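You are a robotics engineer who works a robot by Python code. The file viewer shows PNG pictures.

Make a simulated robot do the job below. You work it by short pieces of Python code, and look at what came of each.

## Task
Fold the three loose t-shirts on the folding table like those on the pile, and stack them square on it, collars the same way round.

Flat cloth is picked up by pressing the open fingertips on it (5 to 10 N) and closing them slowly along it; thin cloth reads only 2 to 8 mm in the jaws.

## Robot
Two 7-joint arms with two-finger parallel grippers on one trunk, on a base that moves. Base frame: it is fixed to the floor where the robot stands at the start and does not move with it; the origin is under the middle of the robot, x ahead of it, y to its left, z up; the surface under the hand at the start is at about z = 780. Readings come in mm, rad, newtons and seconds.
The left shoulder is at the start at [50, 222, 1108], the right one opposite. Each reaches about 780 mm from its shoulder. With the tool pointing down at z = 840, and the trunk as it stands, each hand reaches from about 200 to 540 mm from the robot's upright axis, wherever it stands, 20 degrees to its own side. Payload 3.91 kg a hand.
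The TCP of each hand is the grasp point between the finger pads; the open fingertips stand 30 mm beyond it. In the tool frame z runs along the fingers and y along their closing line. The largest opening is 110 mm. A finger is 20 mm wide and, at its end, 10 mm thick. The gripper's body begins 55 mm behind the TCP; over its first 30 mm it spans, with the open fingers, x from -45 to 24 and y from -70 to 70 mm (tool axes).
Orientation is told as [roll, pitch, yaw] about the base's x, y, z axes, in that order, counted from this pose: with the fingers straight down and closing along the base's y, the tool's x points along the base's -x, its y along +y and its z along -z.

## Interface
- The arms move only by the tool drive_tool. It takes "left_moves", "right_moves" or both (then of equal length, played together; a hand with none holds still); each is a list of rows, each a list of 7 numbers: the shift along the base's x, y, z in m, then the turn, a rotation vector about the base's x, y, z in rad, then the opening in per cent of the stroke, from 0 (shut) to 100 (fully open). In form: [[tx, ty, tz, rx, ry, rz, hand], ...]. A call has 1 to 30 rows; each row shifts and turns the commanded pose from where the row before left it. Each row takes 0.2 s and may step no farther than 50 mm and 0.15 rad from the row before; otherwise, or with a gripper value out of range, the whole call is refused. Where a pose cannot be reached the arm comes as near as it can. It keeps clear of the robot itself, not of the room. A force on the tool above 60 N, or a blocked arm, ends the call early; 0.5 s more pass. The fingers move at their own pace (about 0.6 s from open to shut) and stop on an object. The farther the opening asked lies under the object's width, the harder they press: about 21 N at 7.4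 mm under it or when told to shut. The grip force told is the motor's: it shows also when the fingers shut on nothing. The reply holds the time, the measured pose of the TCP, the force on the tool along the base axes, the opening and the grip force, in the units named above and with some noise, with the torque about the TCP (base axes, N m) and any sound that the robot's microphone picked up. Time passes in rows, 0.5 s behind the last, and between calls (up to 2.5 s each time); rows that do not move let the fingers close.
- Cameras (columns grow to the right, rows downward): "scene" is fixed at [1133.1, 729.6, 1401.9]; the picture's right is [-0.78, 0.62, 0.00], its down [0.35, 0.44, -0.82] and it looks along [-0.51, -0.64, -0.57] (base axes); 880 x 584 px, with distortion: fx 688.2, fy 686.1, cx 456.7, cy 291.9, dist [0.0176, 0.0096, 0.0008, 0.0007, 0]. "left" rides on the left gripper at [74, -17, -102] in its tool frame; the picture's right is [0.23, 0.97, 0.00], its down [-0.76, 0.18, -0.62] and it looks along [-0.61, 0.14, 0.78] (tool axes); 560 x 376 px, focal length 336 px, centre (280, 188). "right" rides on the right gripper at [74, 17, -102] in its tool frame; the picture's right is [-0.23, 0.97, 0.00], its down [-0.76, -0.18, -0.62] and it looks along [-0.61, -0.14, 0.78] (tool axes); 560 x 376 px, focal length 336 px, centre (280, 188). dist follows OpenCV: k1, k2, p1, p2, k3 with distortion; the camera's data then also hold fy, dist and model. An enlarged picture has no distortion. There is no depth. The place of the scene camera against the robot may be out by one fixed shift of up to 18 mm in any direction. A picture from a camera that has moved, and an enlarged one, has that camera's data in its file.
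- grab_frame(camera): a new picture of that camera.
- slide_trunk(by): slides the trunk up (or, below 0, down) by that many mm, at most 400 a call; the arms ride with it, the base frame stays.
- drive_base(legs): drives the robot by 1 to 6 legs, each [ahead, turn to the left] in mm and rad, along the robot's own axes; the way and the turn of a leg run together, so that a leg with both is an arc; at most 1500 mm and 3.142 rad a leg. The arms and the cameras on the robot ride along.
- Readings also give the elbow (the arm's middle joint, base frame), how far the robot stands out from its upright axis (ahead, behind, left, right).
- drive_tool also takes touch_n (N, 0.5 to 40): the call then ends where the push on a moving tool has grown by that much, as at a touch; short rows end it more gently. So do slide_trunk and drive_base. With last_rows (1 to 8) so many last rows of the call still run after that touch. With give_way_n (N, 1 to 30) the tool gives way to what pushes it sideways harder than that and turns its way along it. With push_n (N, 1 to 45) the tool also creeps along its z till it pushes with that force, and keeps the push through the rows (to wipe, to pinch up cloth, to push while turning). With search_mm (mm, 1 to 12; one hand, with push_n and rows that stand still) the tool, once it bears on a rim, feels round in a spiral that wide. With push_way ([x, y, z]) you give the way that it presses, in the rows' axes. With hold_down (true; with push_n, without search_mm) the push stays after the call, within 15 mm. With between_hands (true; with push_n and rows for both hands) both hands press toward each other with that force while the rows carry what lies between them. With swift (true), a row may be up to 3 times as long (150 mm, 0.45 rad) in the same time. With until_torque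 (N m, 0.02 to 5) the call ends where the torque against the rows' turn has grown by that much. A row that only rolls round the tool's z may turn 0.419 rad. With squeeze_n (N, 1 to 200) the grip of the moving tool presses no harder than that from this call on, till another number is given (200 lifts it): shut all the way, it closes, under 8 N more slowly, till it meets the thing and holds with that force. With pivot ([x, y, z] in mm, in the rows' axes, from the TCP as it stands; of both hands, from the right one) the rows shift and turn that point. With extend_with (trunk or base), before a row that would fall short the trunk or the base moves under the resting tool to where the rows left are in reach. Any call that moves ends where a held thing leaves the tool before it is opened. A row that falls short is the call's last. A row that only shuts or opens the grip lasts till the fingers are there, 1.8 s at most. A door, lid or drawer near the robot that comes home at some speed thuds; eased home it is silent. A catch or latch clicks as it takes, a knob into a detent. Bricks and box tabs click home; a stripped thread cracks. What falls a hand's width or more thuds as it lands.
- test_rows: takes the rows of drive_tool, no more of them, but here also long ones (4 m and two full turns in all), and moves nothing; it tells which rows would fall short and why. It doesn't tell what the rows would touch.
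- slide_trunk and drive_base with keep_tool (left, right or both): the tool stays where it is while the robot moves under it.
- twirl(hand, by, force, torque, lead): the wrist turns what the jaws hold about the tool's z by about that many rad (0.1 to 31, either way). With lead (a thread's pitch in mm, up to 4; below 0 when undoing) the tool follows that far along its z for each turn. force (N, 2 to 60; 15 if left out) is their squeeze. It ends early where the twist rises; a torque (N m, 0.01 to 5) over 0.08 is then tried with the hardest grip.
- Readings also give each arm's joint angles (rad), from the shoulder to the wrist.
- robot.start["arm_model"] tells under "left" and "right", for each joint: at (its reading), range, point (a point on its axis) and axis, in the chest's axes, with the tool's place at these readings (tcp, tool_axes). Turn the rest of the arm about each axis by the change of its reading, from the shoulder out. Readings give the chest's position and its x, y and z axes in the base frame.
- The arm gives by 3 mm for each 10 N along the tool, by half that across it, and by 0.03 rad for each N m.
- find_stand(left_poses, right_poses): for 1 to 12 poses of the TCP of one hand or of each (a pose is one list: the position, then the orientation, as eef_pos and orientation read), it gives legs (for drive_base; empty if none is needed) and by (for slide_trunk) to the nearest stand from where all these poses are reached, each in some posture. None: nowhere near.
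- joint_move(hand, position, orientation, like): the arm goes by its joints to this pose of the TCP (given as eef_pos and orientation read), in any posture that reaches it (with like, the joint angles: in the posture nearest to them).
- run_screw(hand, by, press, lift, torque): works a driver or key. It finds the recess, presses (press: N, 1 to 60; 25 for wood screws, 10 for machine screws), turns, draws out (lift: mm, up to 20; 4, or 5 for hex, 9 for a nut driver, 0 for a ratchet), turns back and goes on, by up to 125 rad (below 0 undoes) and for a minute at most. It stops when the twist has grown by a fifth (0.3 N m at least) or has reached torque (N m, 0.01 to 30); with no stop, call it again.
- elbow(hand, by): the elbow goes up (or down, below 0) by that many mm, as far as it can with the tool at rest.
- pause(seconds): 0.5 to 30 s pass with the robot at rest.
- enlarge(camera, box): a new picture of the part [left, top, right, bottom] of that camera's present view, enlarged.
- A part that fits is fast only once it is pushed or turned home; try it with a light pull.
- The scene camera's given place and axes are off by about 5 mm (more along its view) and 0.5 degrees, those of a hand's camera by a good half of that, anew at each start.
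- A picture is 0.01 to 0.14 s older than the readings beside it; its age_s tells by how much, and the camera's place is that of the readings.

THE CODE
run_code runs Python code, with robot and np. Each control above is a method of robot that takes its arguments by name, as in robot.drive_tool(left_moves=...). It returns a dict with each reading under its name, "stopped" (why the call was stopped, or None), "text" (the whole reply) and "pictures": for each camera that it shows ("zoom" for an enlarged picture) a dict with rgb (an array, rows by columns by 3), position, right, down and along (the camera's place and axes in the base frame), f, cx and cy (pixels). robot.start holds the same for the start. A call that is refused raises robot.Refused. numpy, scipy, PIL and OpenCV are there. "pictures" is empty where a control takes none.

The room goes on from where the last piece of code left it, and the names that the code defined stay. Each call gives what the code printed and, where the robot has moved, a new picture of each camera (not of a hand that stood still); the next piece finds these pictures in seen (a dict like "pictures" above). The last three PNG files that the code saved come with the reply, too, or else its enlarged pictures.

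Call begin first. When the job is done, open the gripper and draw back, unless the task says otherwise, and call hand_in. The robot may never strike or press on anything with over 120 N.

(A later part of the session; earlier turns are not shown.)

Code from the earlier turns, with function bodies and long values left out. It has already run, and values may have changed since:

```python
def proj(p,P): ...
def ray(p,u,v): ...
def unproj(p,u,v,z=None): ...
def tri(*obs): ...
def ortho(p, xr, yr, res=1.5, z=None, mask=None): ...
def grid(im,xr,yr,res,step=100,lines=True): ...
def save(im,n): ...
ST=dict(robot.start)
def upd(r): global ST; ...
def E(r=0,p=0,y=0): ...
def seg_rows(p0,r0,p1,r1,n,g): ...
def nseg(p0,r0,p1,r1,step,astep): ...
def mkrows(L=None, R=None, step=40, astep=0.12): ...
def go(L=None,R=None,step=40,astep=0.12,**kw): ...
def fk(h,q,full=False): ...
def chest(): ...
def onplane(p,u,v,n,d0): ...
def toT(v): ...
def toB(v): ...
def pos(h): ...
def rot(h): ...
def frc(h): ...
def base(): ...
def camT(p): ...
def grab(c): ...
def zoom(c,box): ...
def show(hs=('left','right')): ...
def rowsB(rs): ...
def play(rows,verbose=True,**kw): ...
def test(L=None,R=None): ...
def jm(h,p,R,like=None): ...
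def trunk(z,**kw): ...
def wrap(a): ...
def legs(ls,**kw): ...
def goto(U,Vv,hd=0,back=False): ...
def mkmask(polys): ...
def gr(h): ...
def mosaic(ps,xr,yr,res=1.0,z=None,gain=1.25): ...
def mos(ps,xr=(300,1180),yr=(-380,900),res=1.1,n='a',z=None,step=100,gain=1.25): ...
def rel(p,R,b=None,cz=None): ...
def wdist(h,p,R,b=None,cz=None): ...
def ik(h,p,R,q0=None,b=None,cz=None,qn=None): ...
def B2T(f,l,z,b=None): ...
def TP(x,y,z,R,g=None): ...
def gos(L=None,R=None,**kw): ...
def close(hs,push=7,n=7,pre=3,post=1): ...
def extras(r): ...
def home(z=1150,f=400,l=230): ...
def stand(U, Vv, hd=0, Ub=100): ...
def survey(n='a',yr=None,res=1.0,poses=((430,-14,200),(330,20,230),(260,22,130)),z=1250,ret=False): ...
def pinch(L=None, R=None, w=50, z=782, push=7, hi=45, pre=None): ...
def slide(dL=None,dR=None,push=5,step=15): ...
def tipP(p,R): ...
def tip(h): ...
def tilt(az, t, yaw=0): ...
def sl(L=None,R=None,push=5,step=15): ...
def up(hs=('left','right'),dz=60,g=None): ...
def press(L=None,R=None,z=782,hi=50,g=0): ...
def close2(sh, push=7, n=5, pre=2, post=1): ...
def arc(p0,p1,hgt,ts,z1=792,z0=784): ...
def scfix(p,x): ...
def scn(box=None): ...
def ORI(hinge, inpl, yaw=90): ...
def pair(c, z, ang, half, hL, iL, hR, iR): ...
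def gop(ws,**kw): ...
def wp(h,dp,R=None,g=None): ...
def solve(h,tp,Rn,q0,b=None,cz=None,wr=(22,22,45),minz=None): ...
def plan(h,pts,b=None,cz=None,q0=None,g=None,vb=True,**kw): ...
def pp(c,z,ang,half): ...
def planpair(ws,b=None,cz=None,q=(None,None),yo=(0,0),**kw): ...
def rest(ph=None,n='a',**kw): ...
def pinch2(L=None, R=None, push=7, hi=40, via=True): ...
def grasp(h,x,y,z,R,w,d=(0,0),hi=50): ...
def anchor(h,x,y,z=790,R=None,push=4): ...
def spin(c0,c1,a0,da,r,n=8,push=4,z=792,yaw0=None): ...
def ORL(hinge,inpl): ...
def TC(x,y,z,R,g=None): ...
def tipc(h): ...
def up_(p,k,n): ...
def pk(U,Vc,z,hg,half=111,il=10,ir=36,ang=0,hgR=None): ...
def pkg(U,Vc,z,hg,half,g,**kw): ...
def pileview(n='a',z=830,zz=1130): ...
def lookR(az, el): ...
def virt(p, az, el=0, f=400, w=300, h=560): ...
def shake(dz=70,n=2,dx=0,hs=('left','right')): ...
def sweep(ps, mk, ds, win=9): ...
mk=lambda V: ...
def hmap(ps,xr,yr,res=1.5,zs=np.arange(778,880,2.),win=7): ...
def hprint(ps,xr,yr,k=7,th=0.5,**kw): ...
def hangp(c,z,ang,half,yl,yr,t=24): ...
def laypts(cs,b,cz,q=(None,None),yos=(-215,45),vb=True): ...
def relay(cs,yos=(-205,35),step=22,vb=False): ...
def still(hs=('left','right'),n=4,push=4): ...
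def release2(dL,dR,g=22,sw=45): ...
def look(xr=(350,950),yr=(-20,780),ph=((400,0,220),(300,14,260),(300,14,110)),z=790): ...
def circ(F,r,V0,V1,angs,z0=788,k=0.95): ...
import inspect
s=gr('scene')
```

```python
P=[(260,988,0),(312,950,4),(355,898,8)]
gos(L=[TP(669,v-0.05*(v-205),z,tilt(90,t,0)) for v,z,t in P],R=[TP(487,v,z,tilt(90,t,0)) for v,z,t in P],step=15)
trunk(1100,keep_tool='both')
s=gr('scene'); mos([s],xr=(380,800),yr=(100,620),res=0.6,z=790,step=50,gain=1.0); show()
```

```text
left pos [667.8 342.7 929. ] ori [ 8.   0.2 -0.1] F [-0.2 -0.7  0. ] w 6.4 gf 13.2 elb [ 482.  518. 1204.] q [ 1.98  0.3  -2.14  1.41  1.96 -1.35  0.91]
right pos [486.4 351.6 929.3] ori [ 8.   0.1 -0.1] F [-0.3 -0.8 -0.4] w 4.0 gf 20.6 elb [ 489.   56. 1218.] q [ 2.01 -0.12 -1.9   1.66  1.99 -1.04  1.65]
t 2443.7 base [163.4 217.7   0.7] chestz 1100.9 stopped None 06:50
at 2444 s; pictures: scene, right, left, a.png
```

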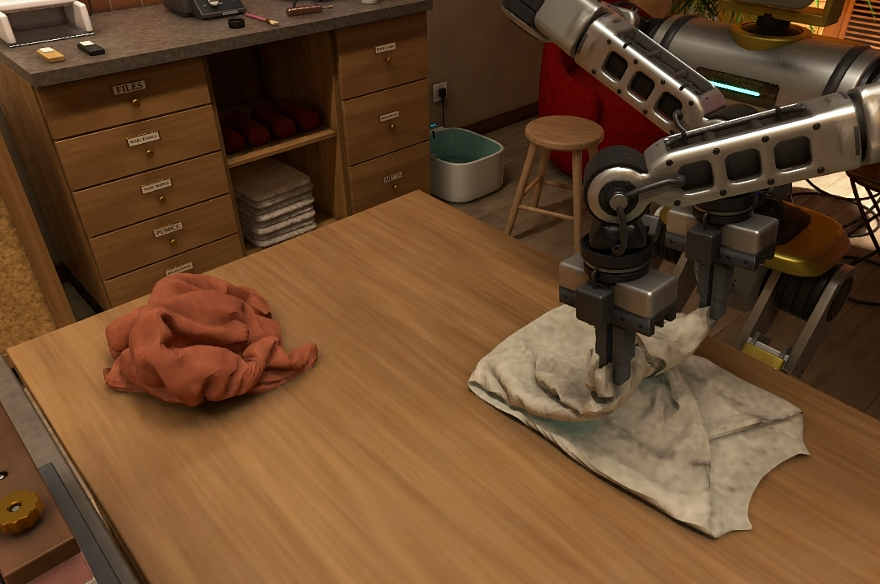

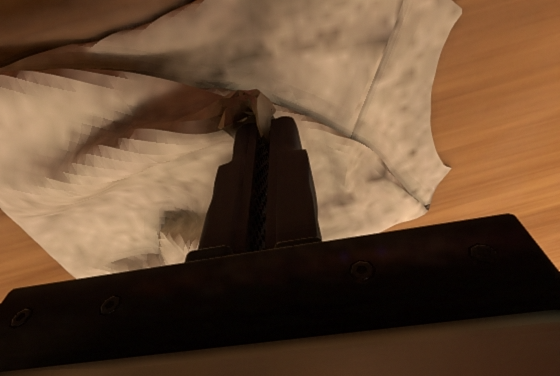

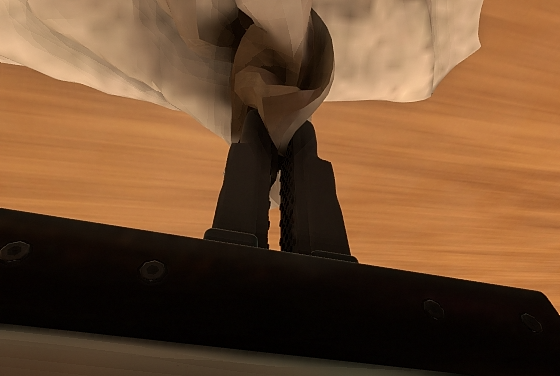

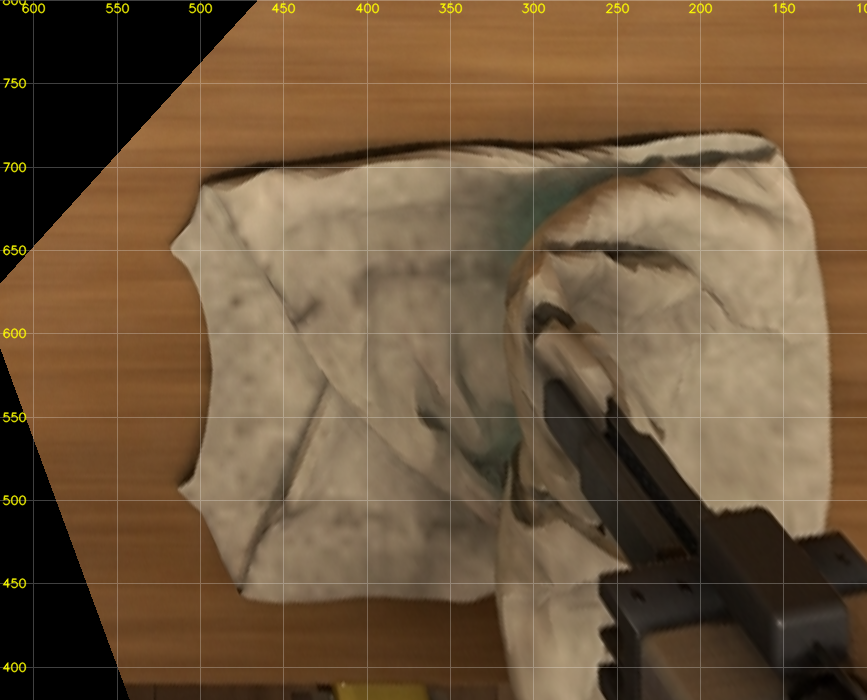

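```python
P=[(385,868,12),(412,835,14)]
gos(L=[TP(669,v-0.05*(v-205),z,tilt(90,t,0)) for v,z,t in P],R=[TP(487,v,z,tilt(90,t,0)) for v,z,t in P],step=12)
s=gr('scene'); mos([s],xr=(380,800),yr=(100,620),res=0.6,z=800,step=50,gain=1.0); show()
```

```text
left pos [671.2 394.7 865.4] ori [14.2  0.2  0.1] F [-0.2 -0.5  0.4] w 6.4 gf 12.5 elb [ 488.  535. 1172.] q [ 1.87  0.36 -2.22  1.43  1.8  -1.3   0.93]
right pos [487.3 405.7 864.3] ori [13.8  0.1 -0.1] F [-0.2 -0.7 -1.1] w 4.0 gf 20.9 elb [ 494.   99. 1170.] q [ 1.85 -0.27 -1.99  1.51  1.87 -0.87  1.68]
t 2445.9 base [163.4 217.7   0.7] chestz 1100.9 stopped None 06:51
at 2446 s; pictures: scene, right, left, a.png
```

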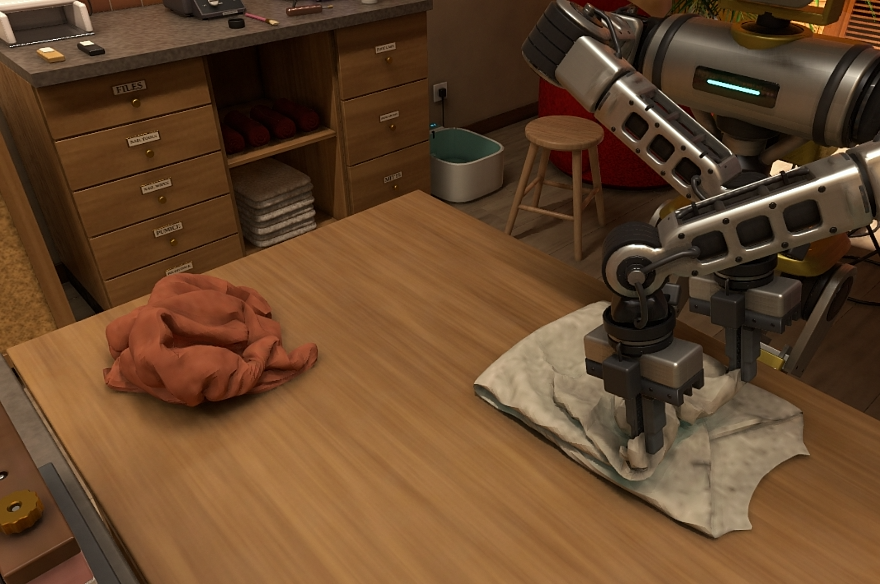

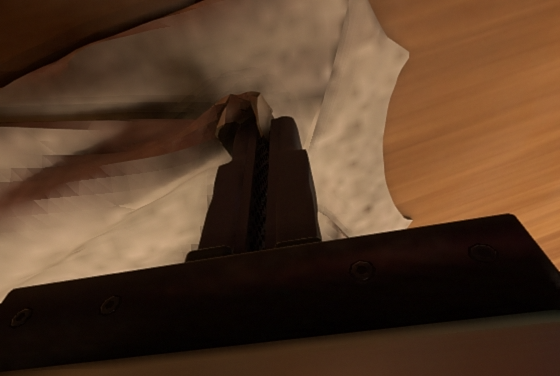

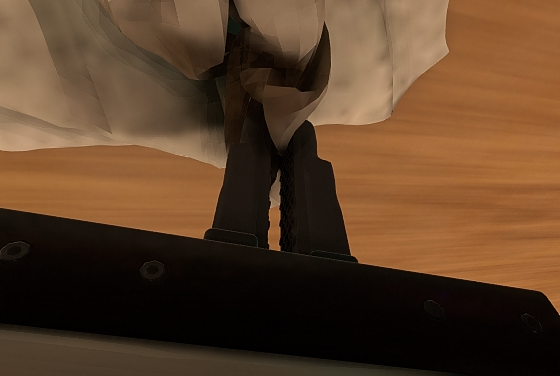

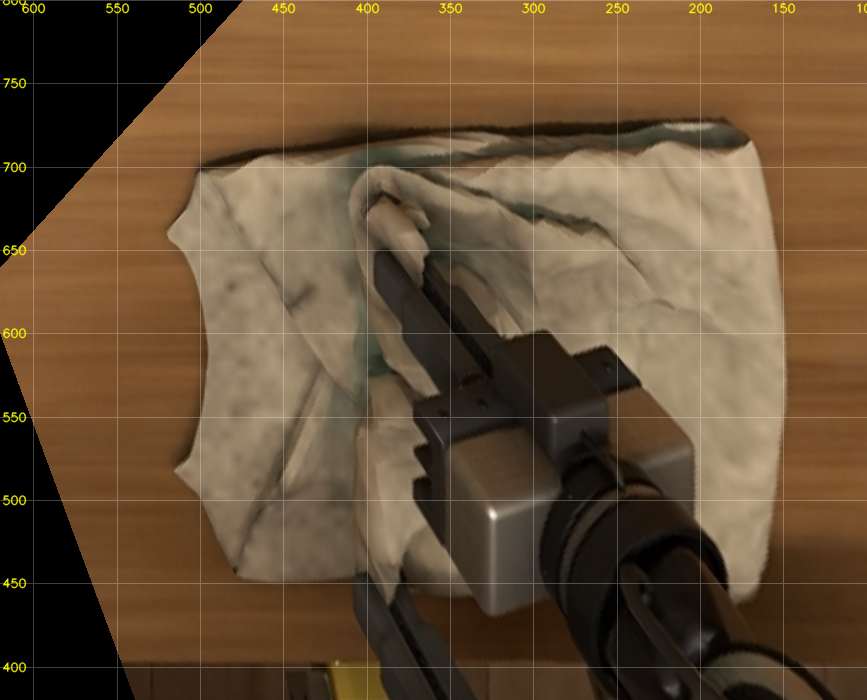

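```python
gos(L=[TP(670,408,808,tilt(90,10,0))],R=[TP(487,416,808,tilt(90,14,0))],step=10)
gos(L=[wp('left',[0,10,0],None,22),wp('left',[0,32,-4],None,50),wp('left',[0,45,10],None,54),wp('left',[0,45,70],None,54)],R=[wp('right',[0,10,0],None,22),wp('right',[0,30,-4],tilt(90,20,0),50),wp('right',[0,40,10],tilt(90,22,0),54),wp('right',[0,40,70],tilt(90,22,0),54)],step=12)
ps=look(xr=(380,800),yr=(80,600),z=800)
```

```text
at 2459 s; pictures: scene, right, left, a.png
```

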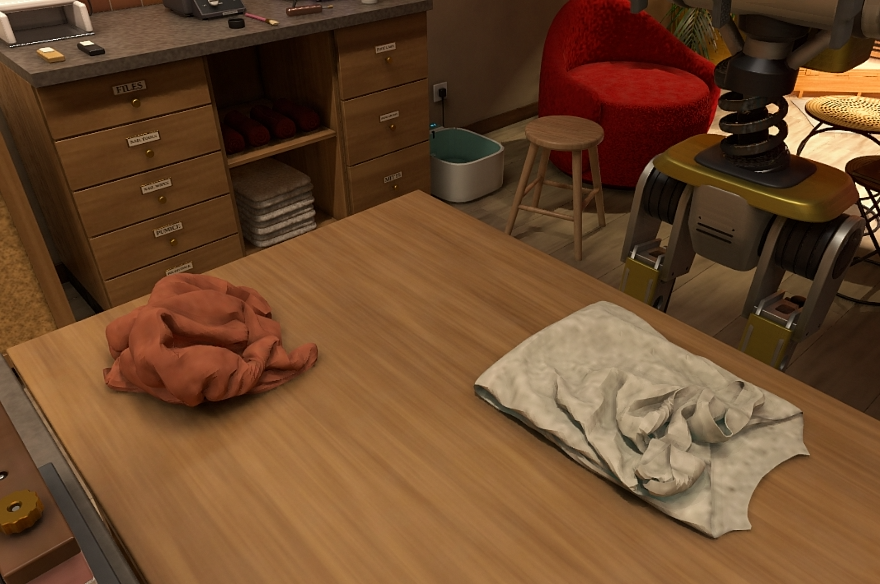

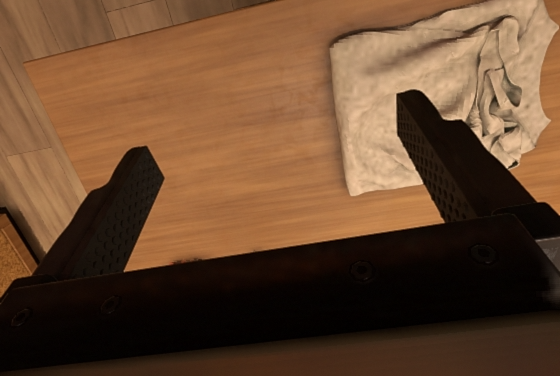

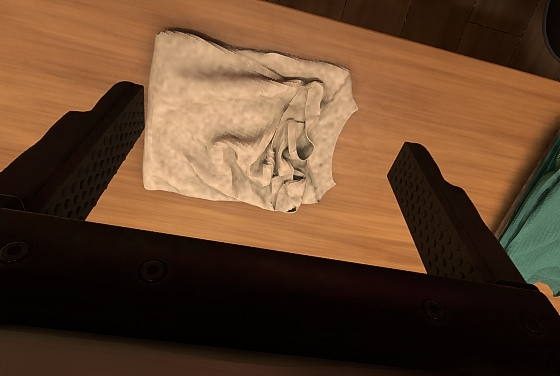

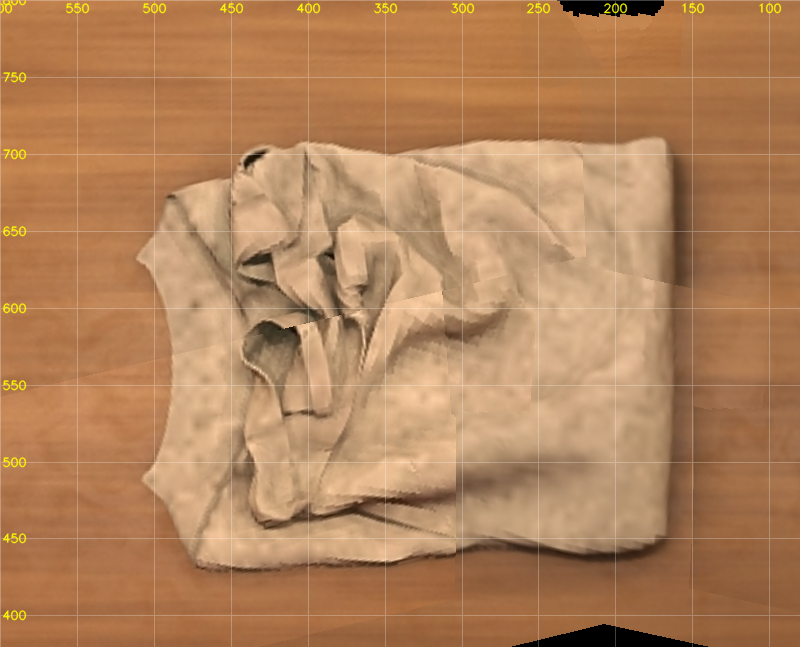

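```python
trunk(1120)
gos(R=[(B2T(330,-260,1100),E(0,0,0),100)],L=[(np.array([520,430,980.]),E(0,8,0),100)])
p1=gr('left')
gos(L=[(np.array([520,350,980.]),E(0,8,0),100)])
p2=gr('left')
hprint([p1,p2],(470,700),(270,470),k=5)
mos([p1],xr=(430,730),yr=(230,520),res=0.32,z=815,step=20,gain=1.0,n='b')
z=zoom('scene',[590,340,810,520]); save(z['rgb'],'c') if isinstance(z,dict) else None
```

```text
700  818  818  820  820  820  818  818  818  818  818  818  818  818  818  818  818  818  818  812  818  818  818  818  818  818  818    .
692  824  824  824  824  824  822  822  824  824  822  822  822  822  822  822  822  822  822  822  822  822  822  822  822  822  820    .
685  830  830  832  830  830  828  830  830  830  828  828  830  830  830  830  830  830  830  830  830  830  830  830  830  828  826    .
677  840  840  840  838  832  834  838  840  840  840  840  840  840  838  838  838  838  838  838  838  838  840  838  838  836    .    .
670  848  848  848  850  834  822  844  848  848  822  850  848  848  848  848  848  848  848  848  848  848  848  848  846    .  796    .
662  858  858  858  858  860  828  826  856  858  822  858  858  858  856  856  856  856  856  856  856  856  856  856  854    .    .    .
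655  866  866  866  866  868  832  830  830  866  866  866  866  866  866  866  866  864  866  866  866  866  866  864    .    .    .    .
647  874  874  874  876  876  832  834  834  874  874  874  874  874  874  874  874  874  874  874  874  874  874  870    .    .    .    .
640  806  878  878  878  792  836  838  818  824  878  878  878  878  836  878  830  828  878  878  878  878  878  844    .    .    .    .
632  802  802  804  802  802  812  818  824  828  828  826  826    .  844  840  836  832  830  824  822    .  832    .    .    .    .    .
625  804  802  804  808  810  820  822  826  832  828  828  830  830  834  834  830  834  832  830  826    .    .    .    .    .    .    .
617  790  796  800    .  810  824  824  824  800  830  832  834  834  836  836  836  836  834  834  832    .    .    .    .    .    .    .
610  794  800  802    .    .  818  820  824  804  830  834  832  834  834  828    .  838  838  838  838  836    .    .    .    .    .    .
602  796  794  798    .    .    .  826  828  828  832  834  832  832  834  834    .  840  840    .    .    .    .    .    .    .    .    .
595  800  800  804    .    .    .    .  834  830  830  834  834  832  836  838  840  842    .    .    .    .    .    .    .    .    .    .
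587    .    .    .    .    .    .  840  842  838  836  836  834  834  836  838  840  842  844  840    .    .    .    .    .    .    .  858
580    .    .    .  824    .  842  846  848  848  846  838  836  838  840  840  840  844    .  840    .    .    .    .    .  820  842    .
572  782  790    .  824  824    .  850  850  850  846  842  838  842  842  840  840    .    .  842  796  792    .    .  832  850  846    .
565  782  790    .  822  822  822    .  850  848  846  844    .    .  840  840  840  836    .    .  798    .    .    .    .    .    .  814
557  786  790    .    .  824  822  822    .  846  844  844    .    .  840  840  838  836    .    .    .    .    .    .    .    .  818  816
550  790  790  790  796  798  822  822    .    .  840  842    .  834    .    .  826  824  798    .    .    .    .    .    .    .  820  818
542  790  788  792  866    .    .  822  822    .    .  842  840  834    .  826  826  824  818    .    .    .    .  830  828  826  822  822
535  782  788  792    .    .    .  820  820  820    .    .    .  832    .  824  826  828  828  826  830  826    .  830  830  828  826  824
527  794  788  792  800    .    .  818  820  824  826  826  830  830  828  826  824  826  826  826  830  828  828  830  830  832  830  826
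520  794  790  798  804  808  812  818  818  818  834  832  826  826  826  822  820  824  824  826  828  830  828  832  834  834  836  830
512  794  798    .  808  812  814  816  814  814    .    .  820  822    .  818  818  822  826  826  828  828  830  834  836  838    .    .
505  794    .    .    .  814  818    .  812  812    .  812  812  814    .  816  820  820    .    .    .    .    .    .    .    .    .    .
497    .    .    .    .  814  816    .  810  810  810  812  812    .    .    .    .    .    .    .    .    .    .    .    .    .    .    .
490    .  794  798  804  812  814    .  810  810  812  812  812    .    .    .    .    .    .    .    .    .    .    .    .    .    .    .
482  792  794  798    .  812  812  812  812  812    .    .  814  778  778    .    .    .    .    .    .    .    .    .    .    .    .    .
475  794  796  798    .  810  812  814    .  814  816    .    .    .  778    .    .    .    .    .    .    .    .    .    .    .    .    .
     470  462  455  448  440  432  425  418  410  402  395  388  380  372  365  358  350  342  335  328  320  312  305  298  290  282  275
at 2464 s; pictures: scene, right, left, b.png, c.png
```

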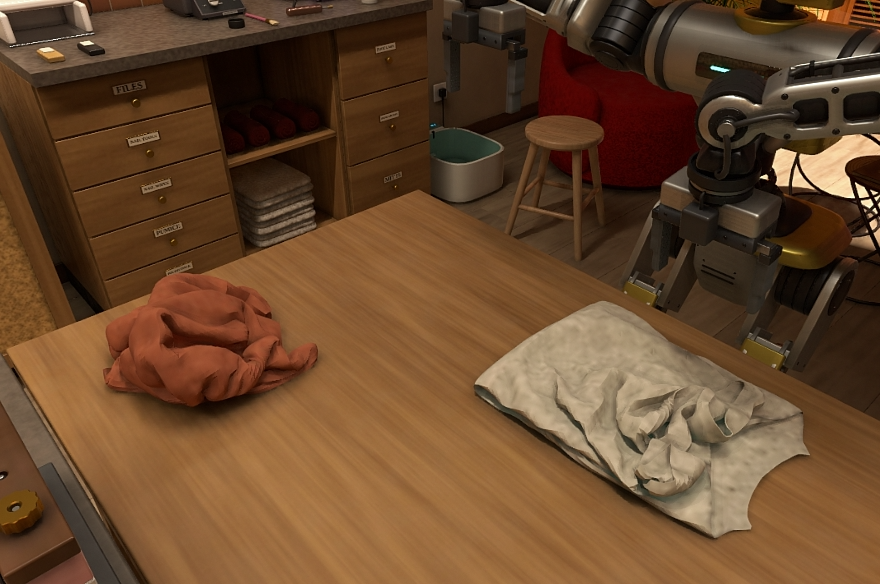

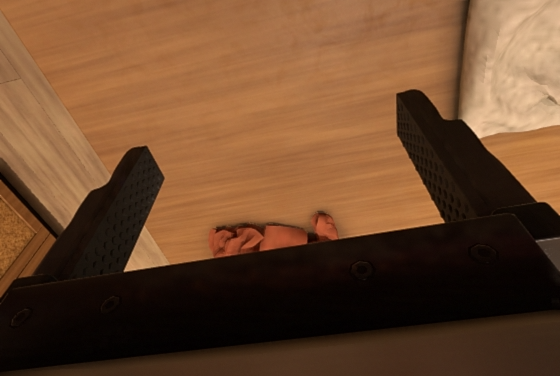

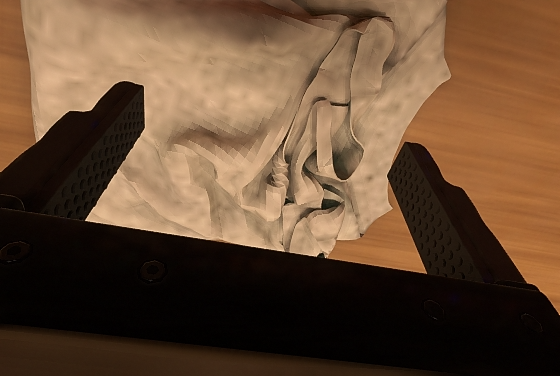

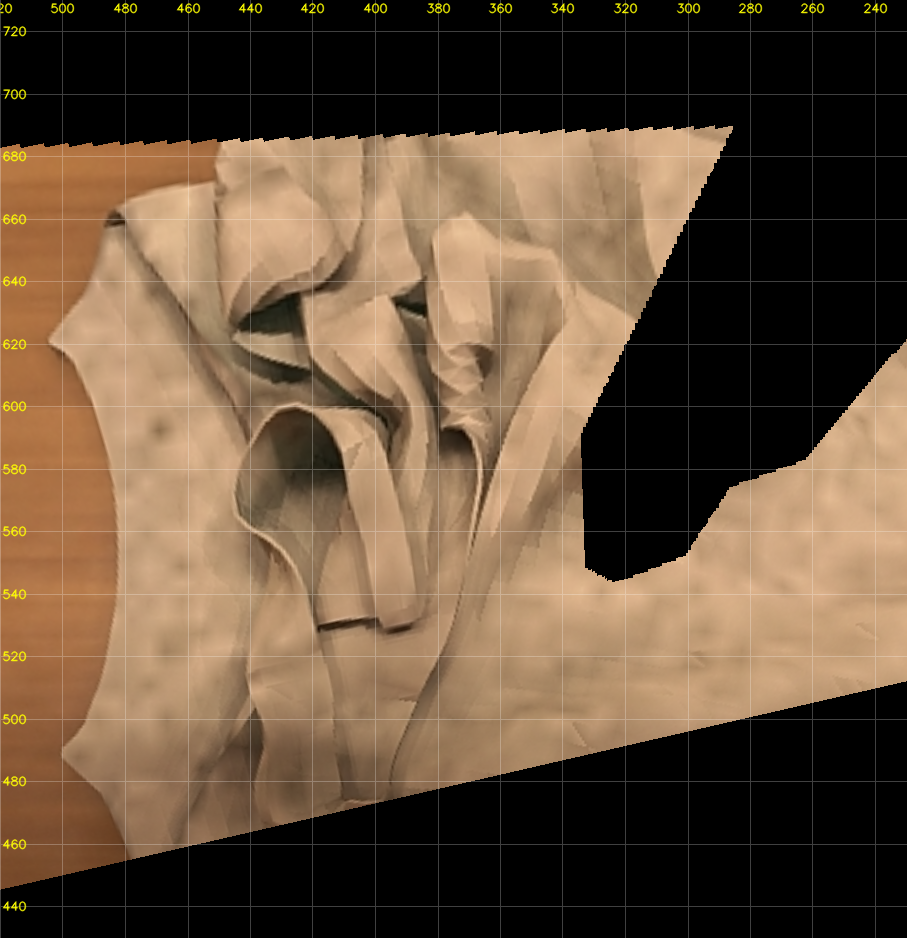

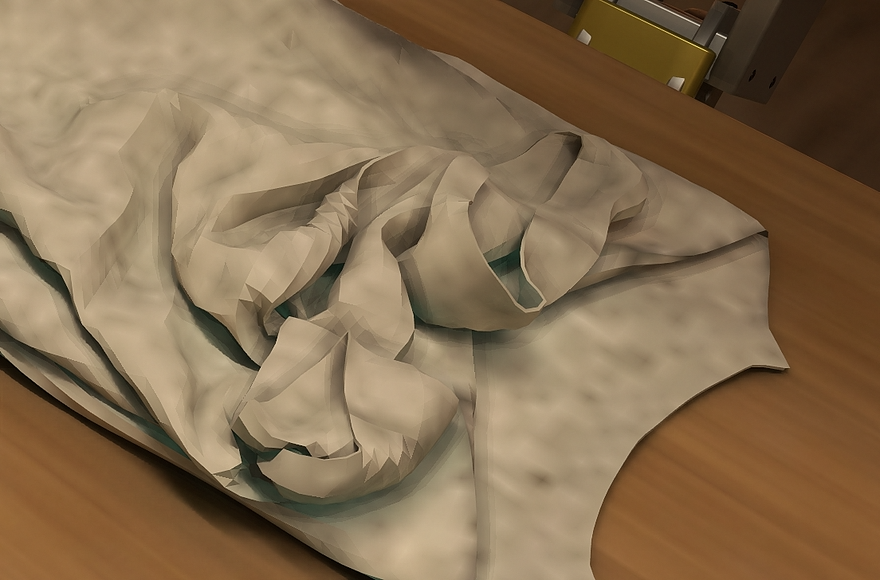

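```python
trunk(1075)
RA=tilt(90,22,90); RB=tilt(-90,22,-90)
gos(L=[TP(600,420,930,tilt(-90,10,-45),54),TP(636,310,880,RB,54)],R=[TP(560,100,930,tilt(90,10,45),100),TP(590,198,860,RA,100)])
gos(R=[TP(590,198,802,RA,100)],step=20)
play({'right':[[0,0,0,0,0,0,100]]*6},push_n=10,push_way=[0,0,-1]); print(tip('right'),frc('right'))
gos(L=[TP(636,285,850,RB,54),TP(636,280,806,RB,54)],step=15)
still(hs=('left',),n=3,push=2.5); print(tip('left'),frc('left'))
sl(L=[(636,380)],push=2.5,step=10)
scn([520,280,860,540])
sl(L=[(632,478)],push=2.5,step=10)
up(hs=('left',),dz=60)
scn([520,280,860,540]); print(frc('right'))
```

```text
[592.25 199.43 786.72] [-0.45 -0.67  6.9 ]
[636.5  278.53 801.4 ] [-0.66  0.55  0.7 ]
  left tip [636.5 380.3 792.7] F [-0.  -1.5  1.2]
  left tip [632.2 478.  791.7] F [-0.  -0.6  0.1]
[-1.12 -0.22  6.6 ]
at 2481 s; pictures: scene, right, left, 2455_zoom.png, 2460_zoom.png
```

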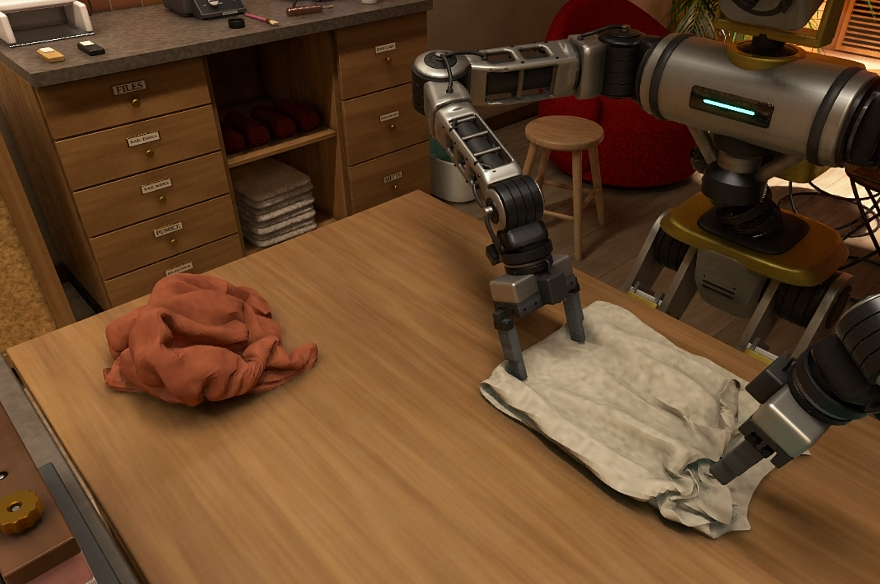

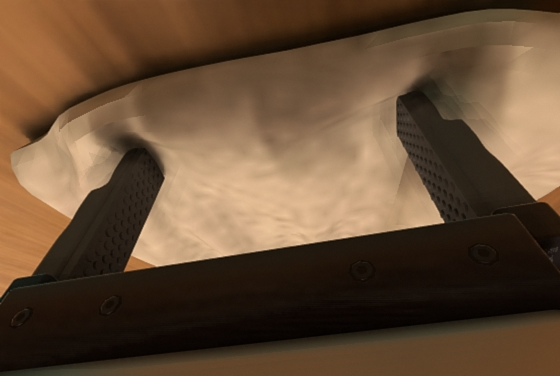

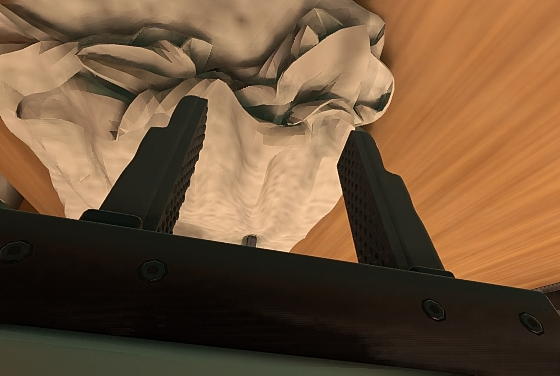

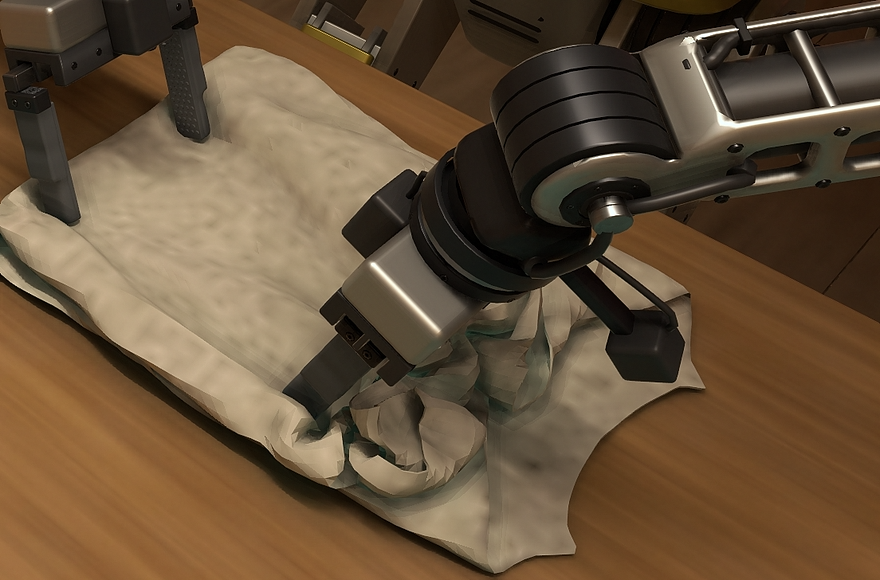

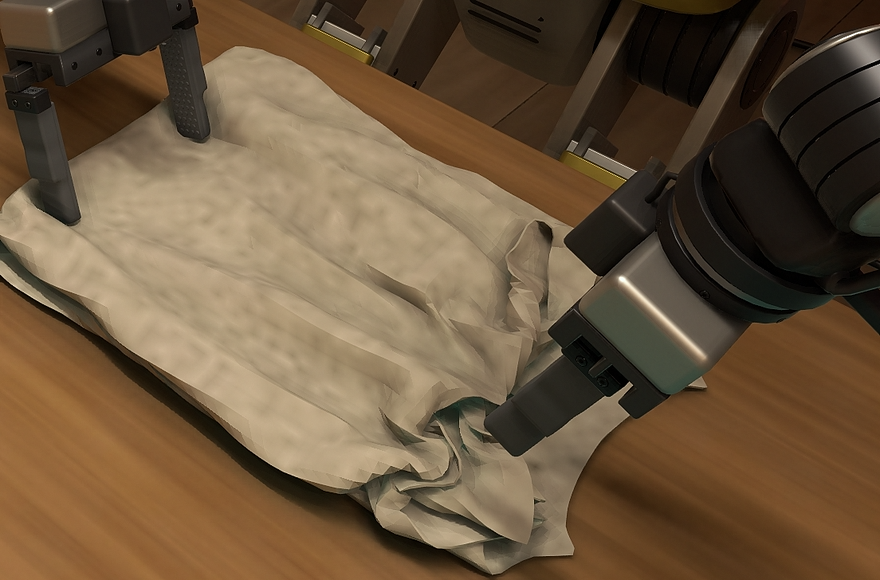

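```python
gos(L=[TP(600,470,920,tilt(-90,10,-45),100),(np.array([540,470,1000.]),E(0,8,0),100)])
p1=gr('left')
mos([p1],xr=(410,730),yr=(270,580),res=0.34,z=808,step=20,gain=1.0,n='b')
z=zoom('scene',[600,370,830,560]); save(z['rgb'],'c')
```

```text
at 2484 s; pictures: scene, left, b.png, c.png
```

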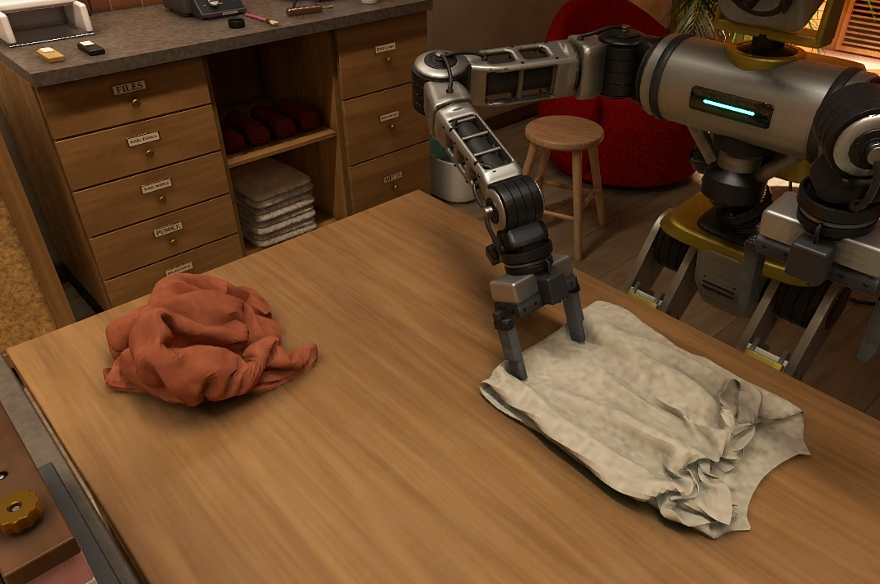

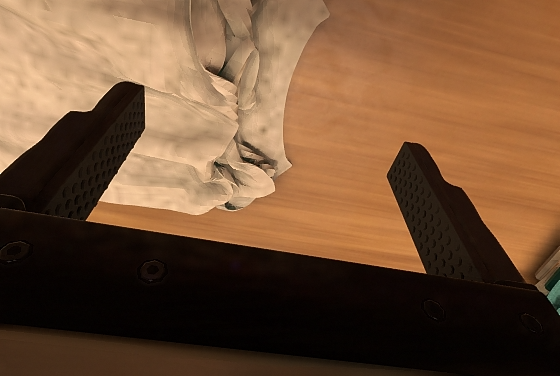

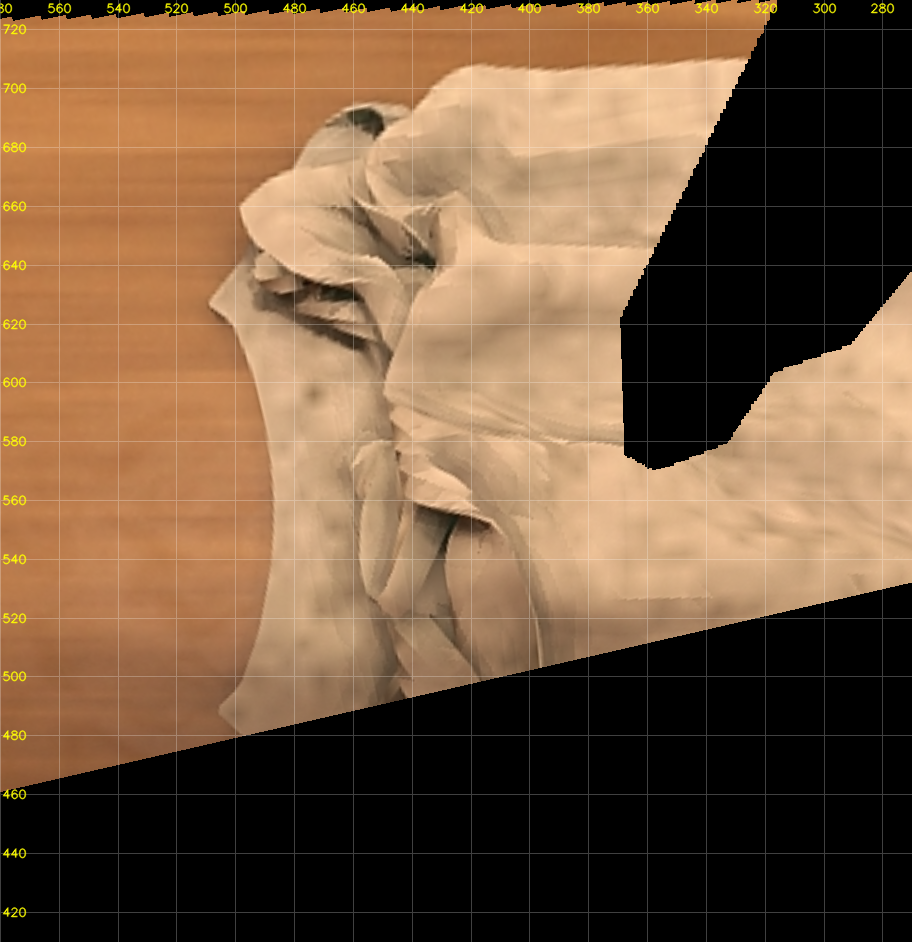

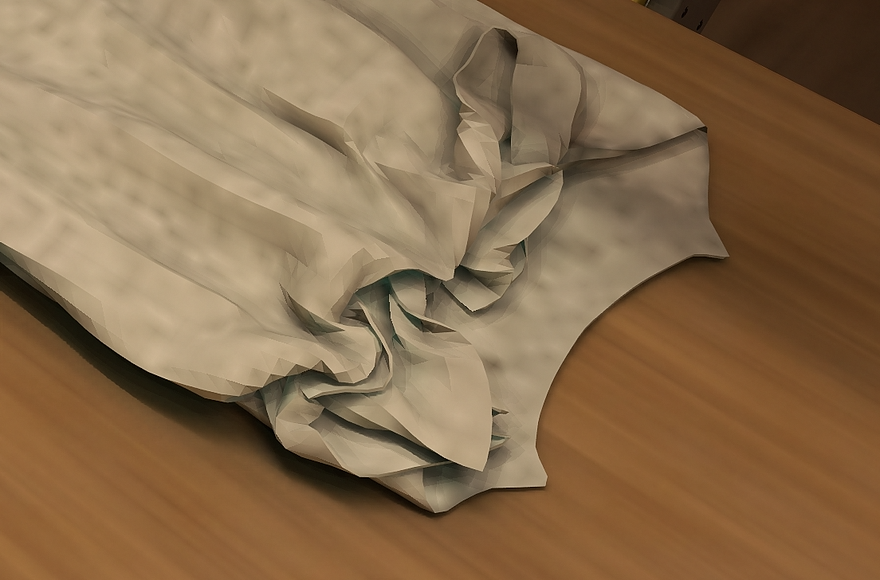

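```python
up(hs=('right',),dz=40)
gos(R=[TP(530,196,830,RA,100),TP(530,196,798,RA,100)],step=20)
play({'right':[[0,0,0,0,0,0,100]]*6},push_n=10,push_way=[0,0,-1]); print(tip('right'),frc('right'))
gos(L=[TP(520,420,930,tilt(-90,10,-45),54),TP(512,330,870,RB,54)])
gos(L=[TP(512,305,845,RB,54),TP(512,300,803,RB,54)],step=15)
still(hs=('left',),n=3,push=2.5); print(tip('left'),frc('left'))
sl(L=[(505,380),(495,472)],push=2.5,step=10)
up(hs=('left',),dz=60)
gos(L=[TP(520,470,920,tilt(-90,10,-45),100),(np.array([500,450,1000.]),E(0,8,0),100)])
p1=gr('left')
mos([p1],xr=(410,730),yr=(270,580),res=0.34,z=805,step=20,gain=1.0,n='b')
z=zoom('scene',[600,370,830,560]); save(z['rgb'],'c')
```

```text
[530.51 196.24 786.42] [-1.14 -0.52  8.4 ]
[511.89 299.8  799.91] [-0.11 -0.19  1.1 ]
  left tip [494.7 473.1 788.9] F [-0.5  0.2  0.9]
at 2502 s; pictures: scene, right, left, b.png, c.png
```

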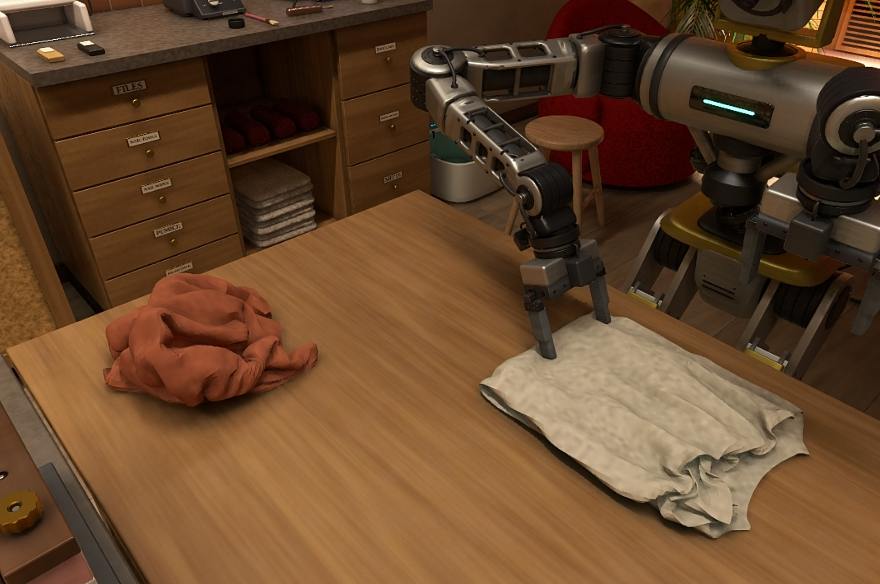

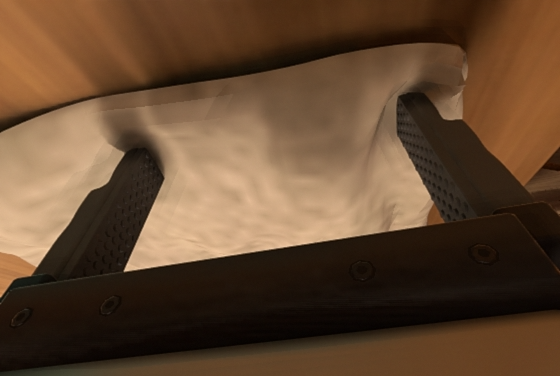

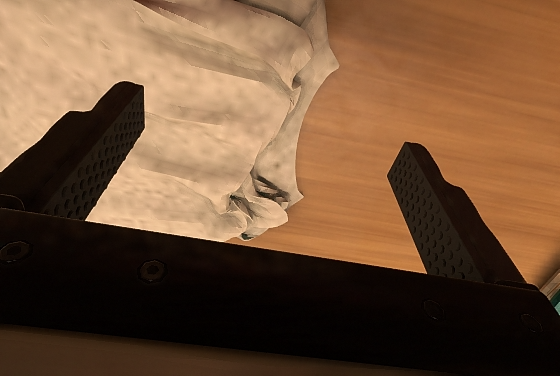

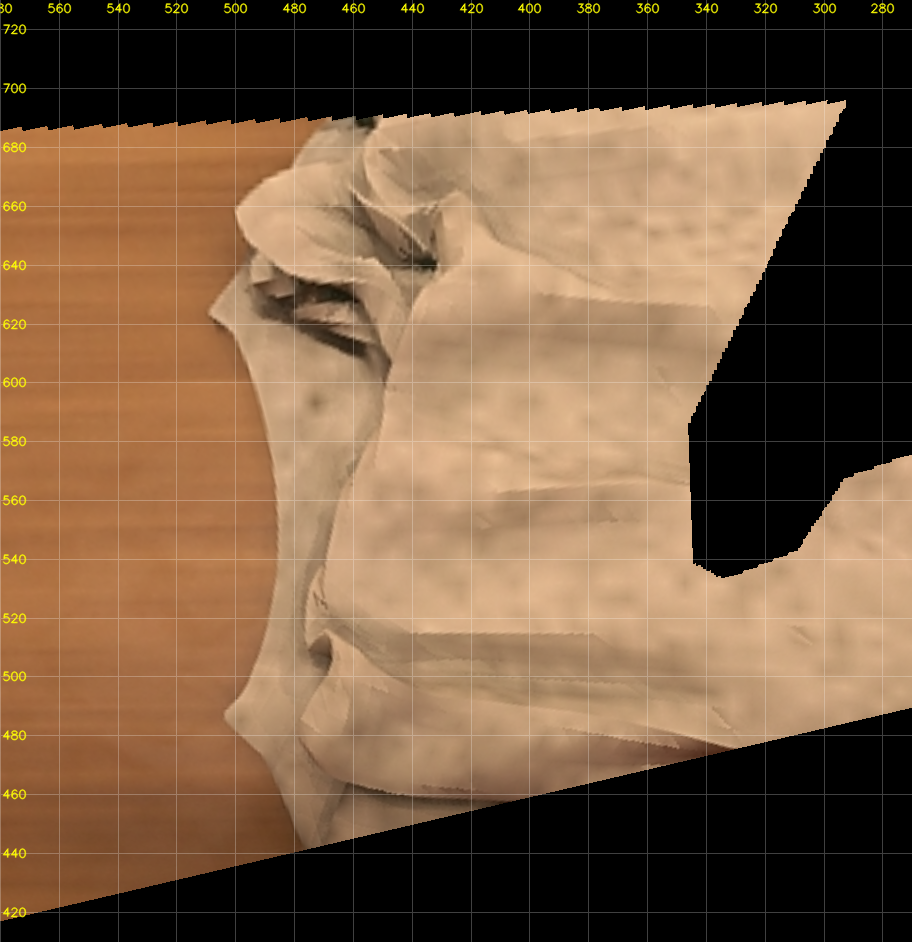

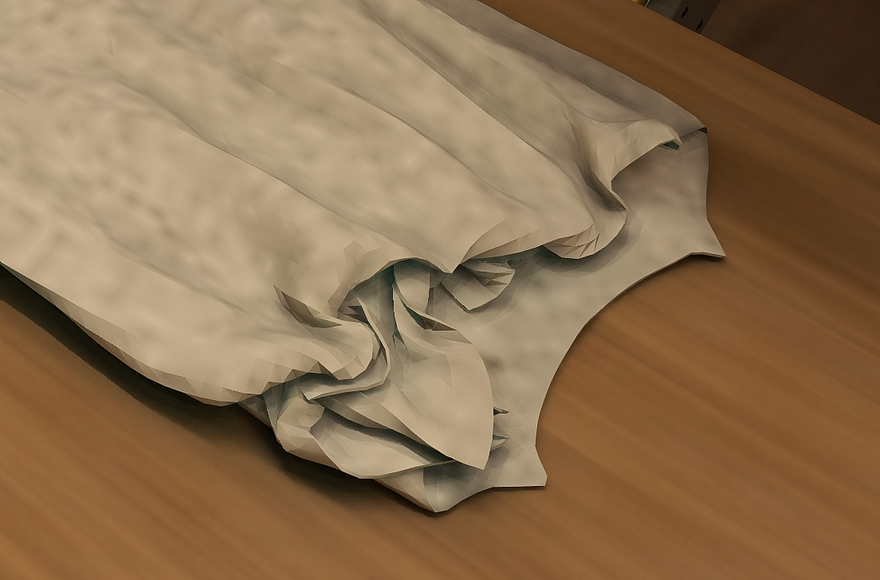

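```python
up(hs=('right',),dz=40)
gos(R=[TP(620,196,830,RA,100),TP(620,196,798,RA,100)],step=20)
play({'right':[[0,0,0,0,0,0,100]]*6},push_n=10,push_way=[0,0,-1]); print(tip('right'),frc('right'))
gos(L=[TP(600,440,930,tilt(-90,10,-45),20),TP(640,380,870,RB,20)])
gos(L=[TP(640,365,845,RB,20),TP(640,360,803,RB,20)],step=15)
still(hs=('left',),n=3,push=3.5); print(tip('left'),frc('left'))
sl(L=[(642,430),(642,478)],push=3.5,step=8)
up(dz=60)
gos(L=[TP(580,470,920,tilt(-90,10,-45),100)],R=[TP(560,150,920,tilt(90,10,45),100)])
ps=look(xr=(380,800),yr=(80,600),z=800)
z=zoom('scene',[600,370,830,560]); save(z['rgb'],'c')
```

```text
[618.93 198.22 783.93] [ 0.58 -0.34  8.8 ]
[637.92 360.1  798.24] [ 0.48 -0.24  0.6 ]
  left tip [643.4 480.5 789.9] F [-1.  -1.2  1.5]
at 2527 s; pictures: scene, right, left, a.png, c.png
```

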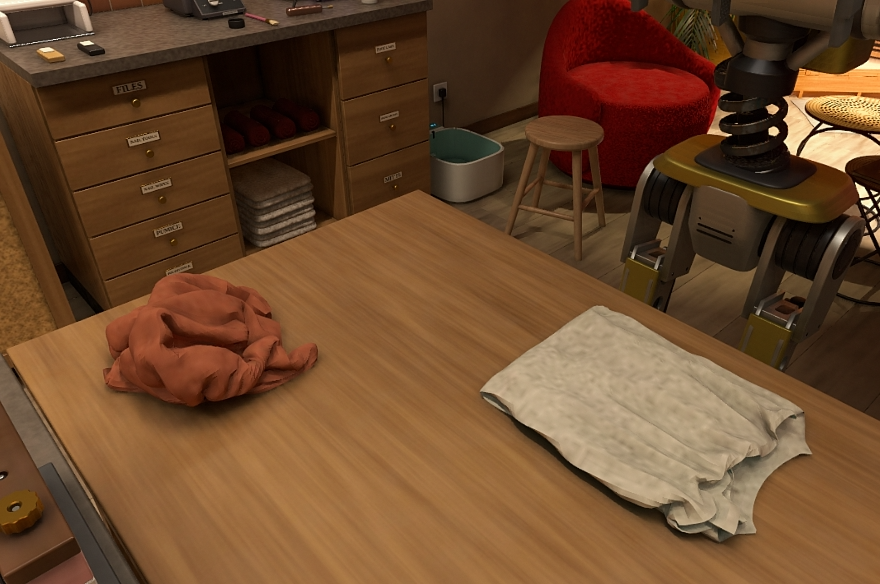

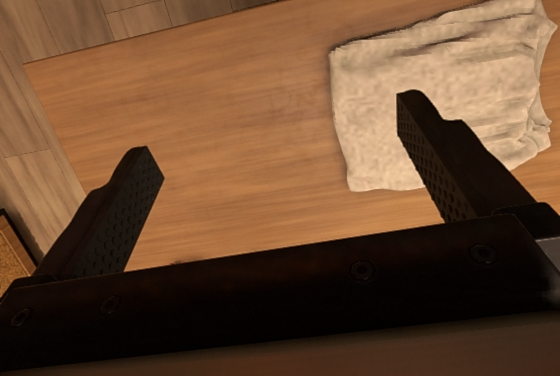

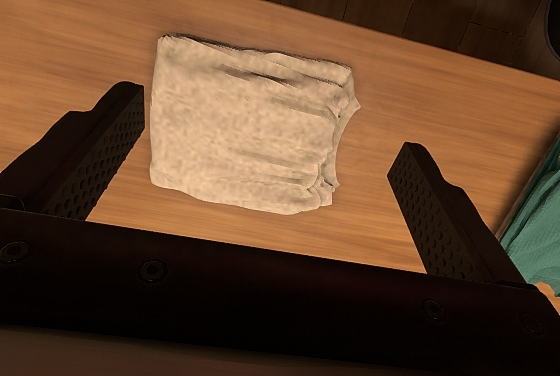

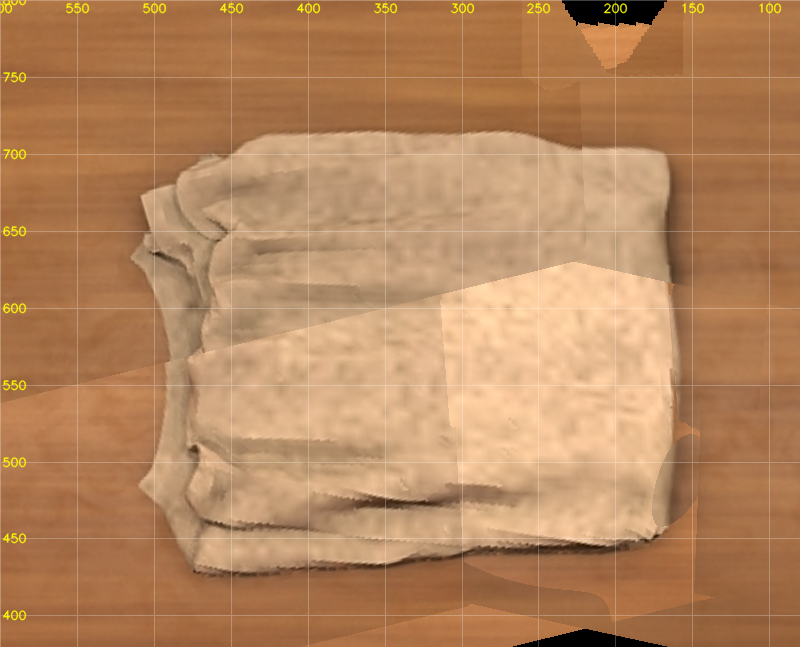

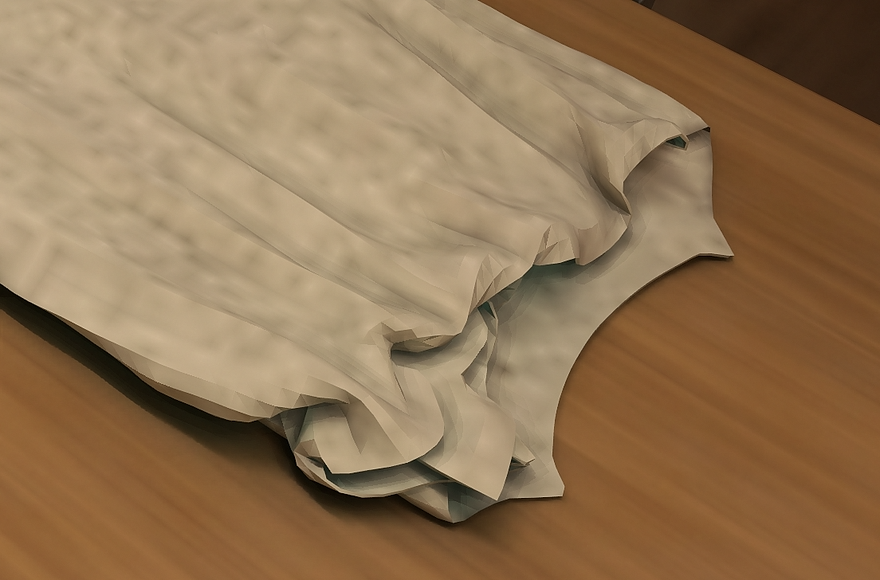

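```python
trunk(1075)
gos(L=[TP(640,430,900,E(0,0,-44),0)],R=[TP(493,240,900,E(0,0,-44),0)])
spin((571,335),(535,340),47,87.5,115,z=798)
up(dz=60)
ps=look(xr=(280,800),yr=(80,600),z=800)
```

```text
left pos [453.8 423.  819.1] ori [-0.3 -0.6 43.7] F [ 1.3 -0.6  4.6] w 0.0 gf 16.8 elb [ 373.  697. 1072.] q [ 1.59  1.06 -1.89  2.41  1.34 -1.36  2.12]
right pos [616.6 256.7 821.6] ori [ 0.3  0.2 44.1] F [-0.  -0.5  2.4] w 0.0 gf 13.5 elb [ 516.    8. 1118.] q [ 1.74  0.04 -2.02  1.37  1.85 -1.18  0.49]
t 2538.1 base [163.4 217.7   0.7] chestz 1076.0 stopped None 07:08
at 2548 s; pictures: scene, a.png
```

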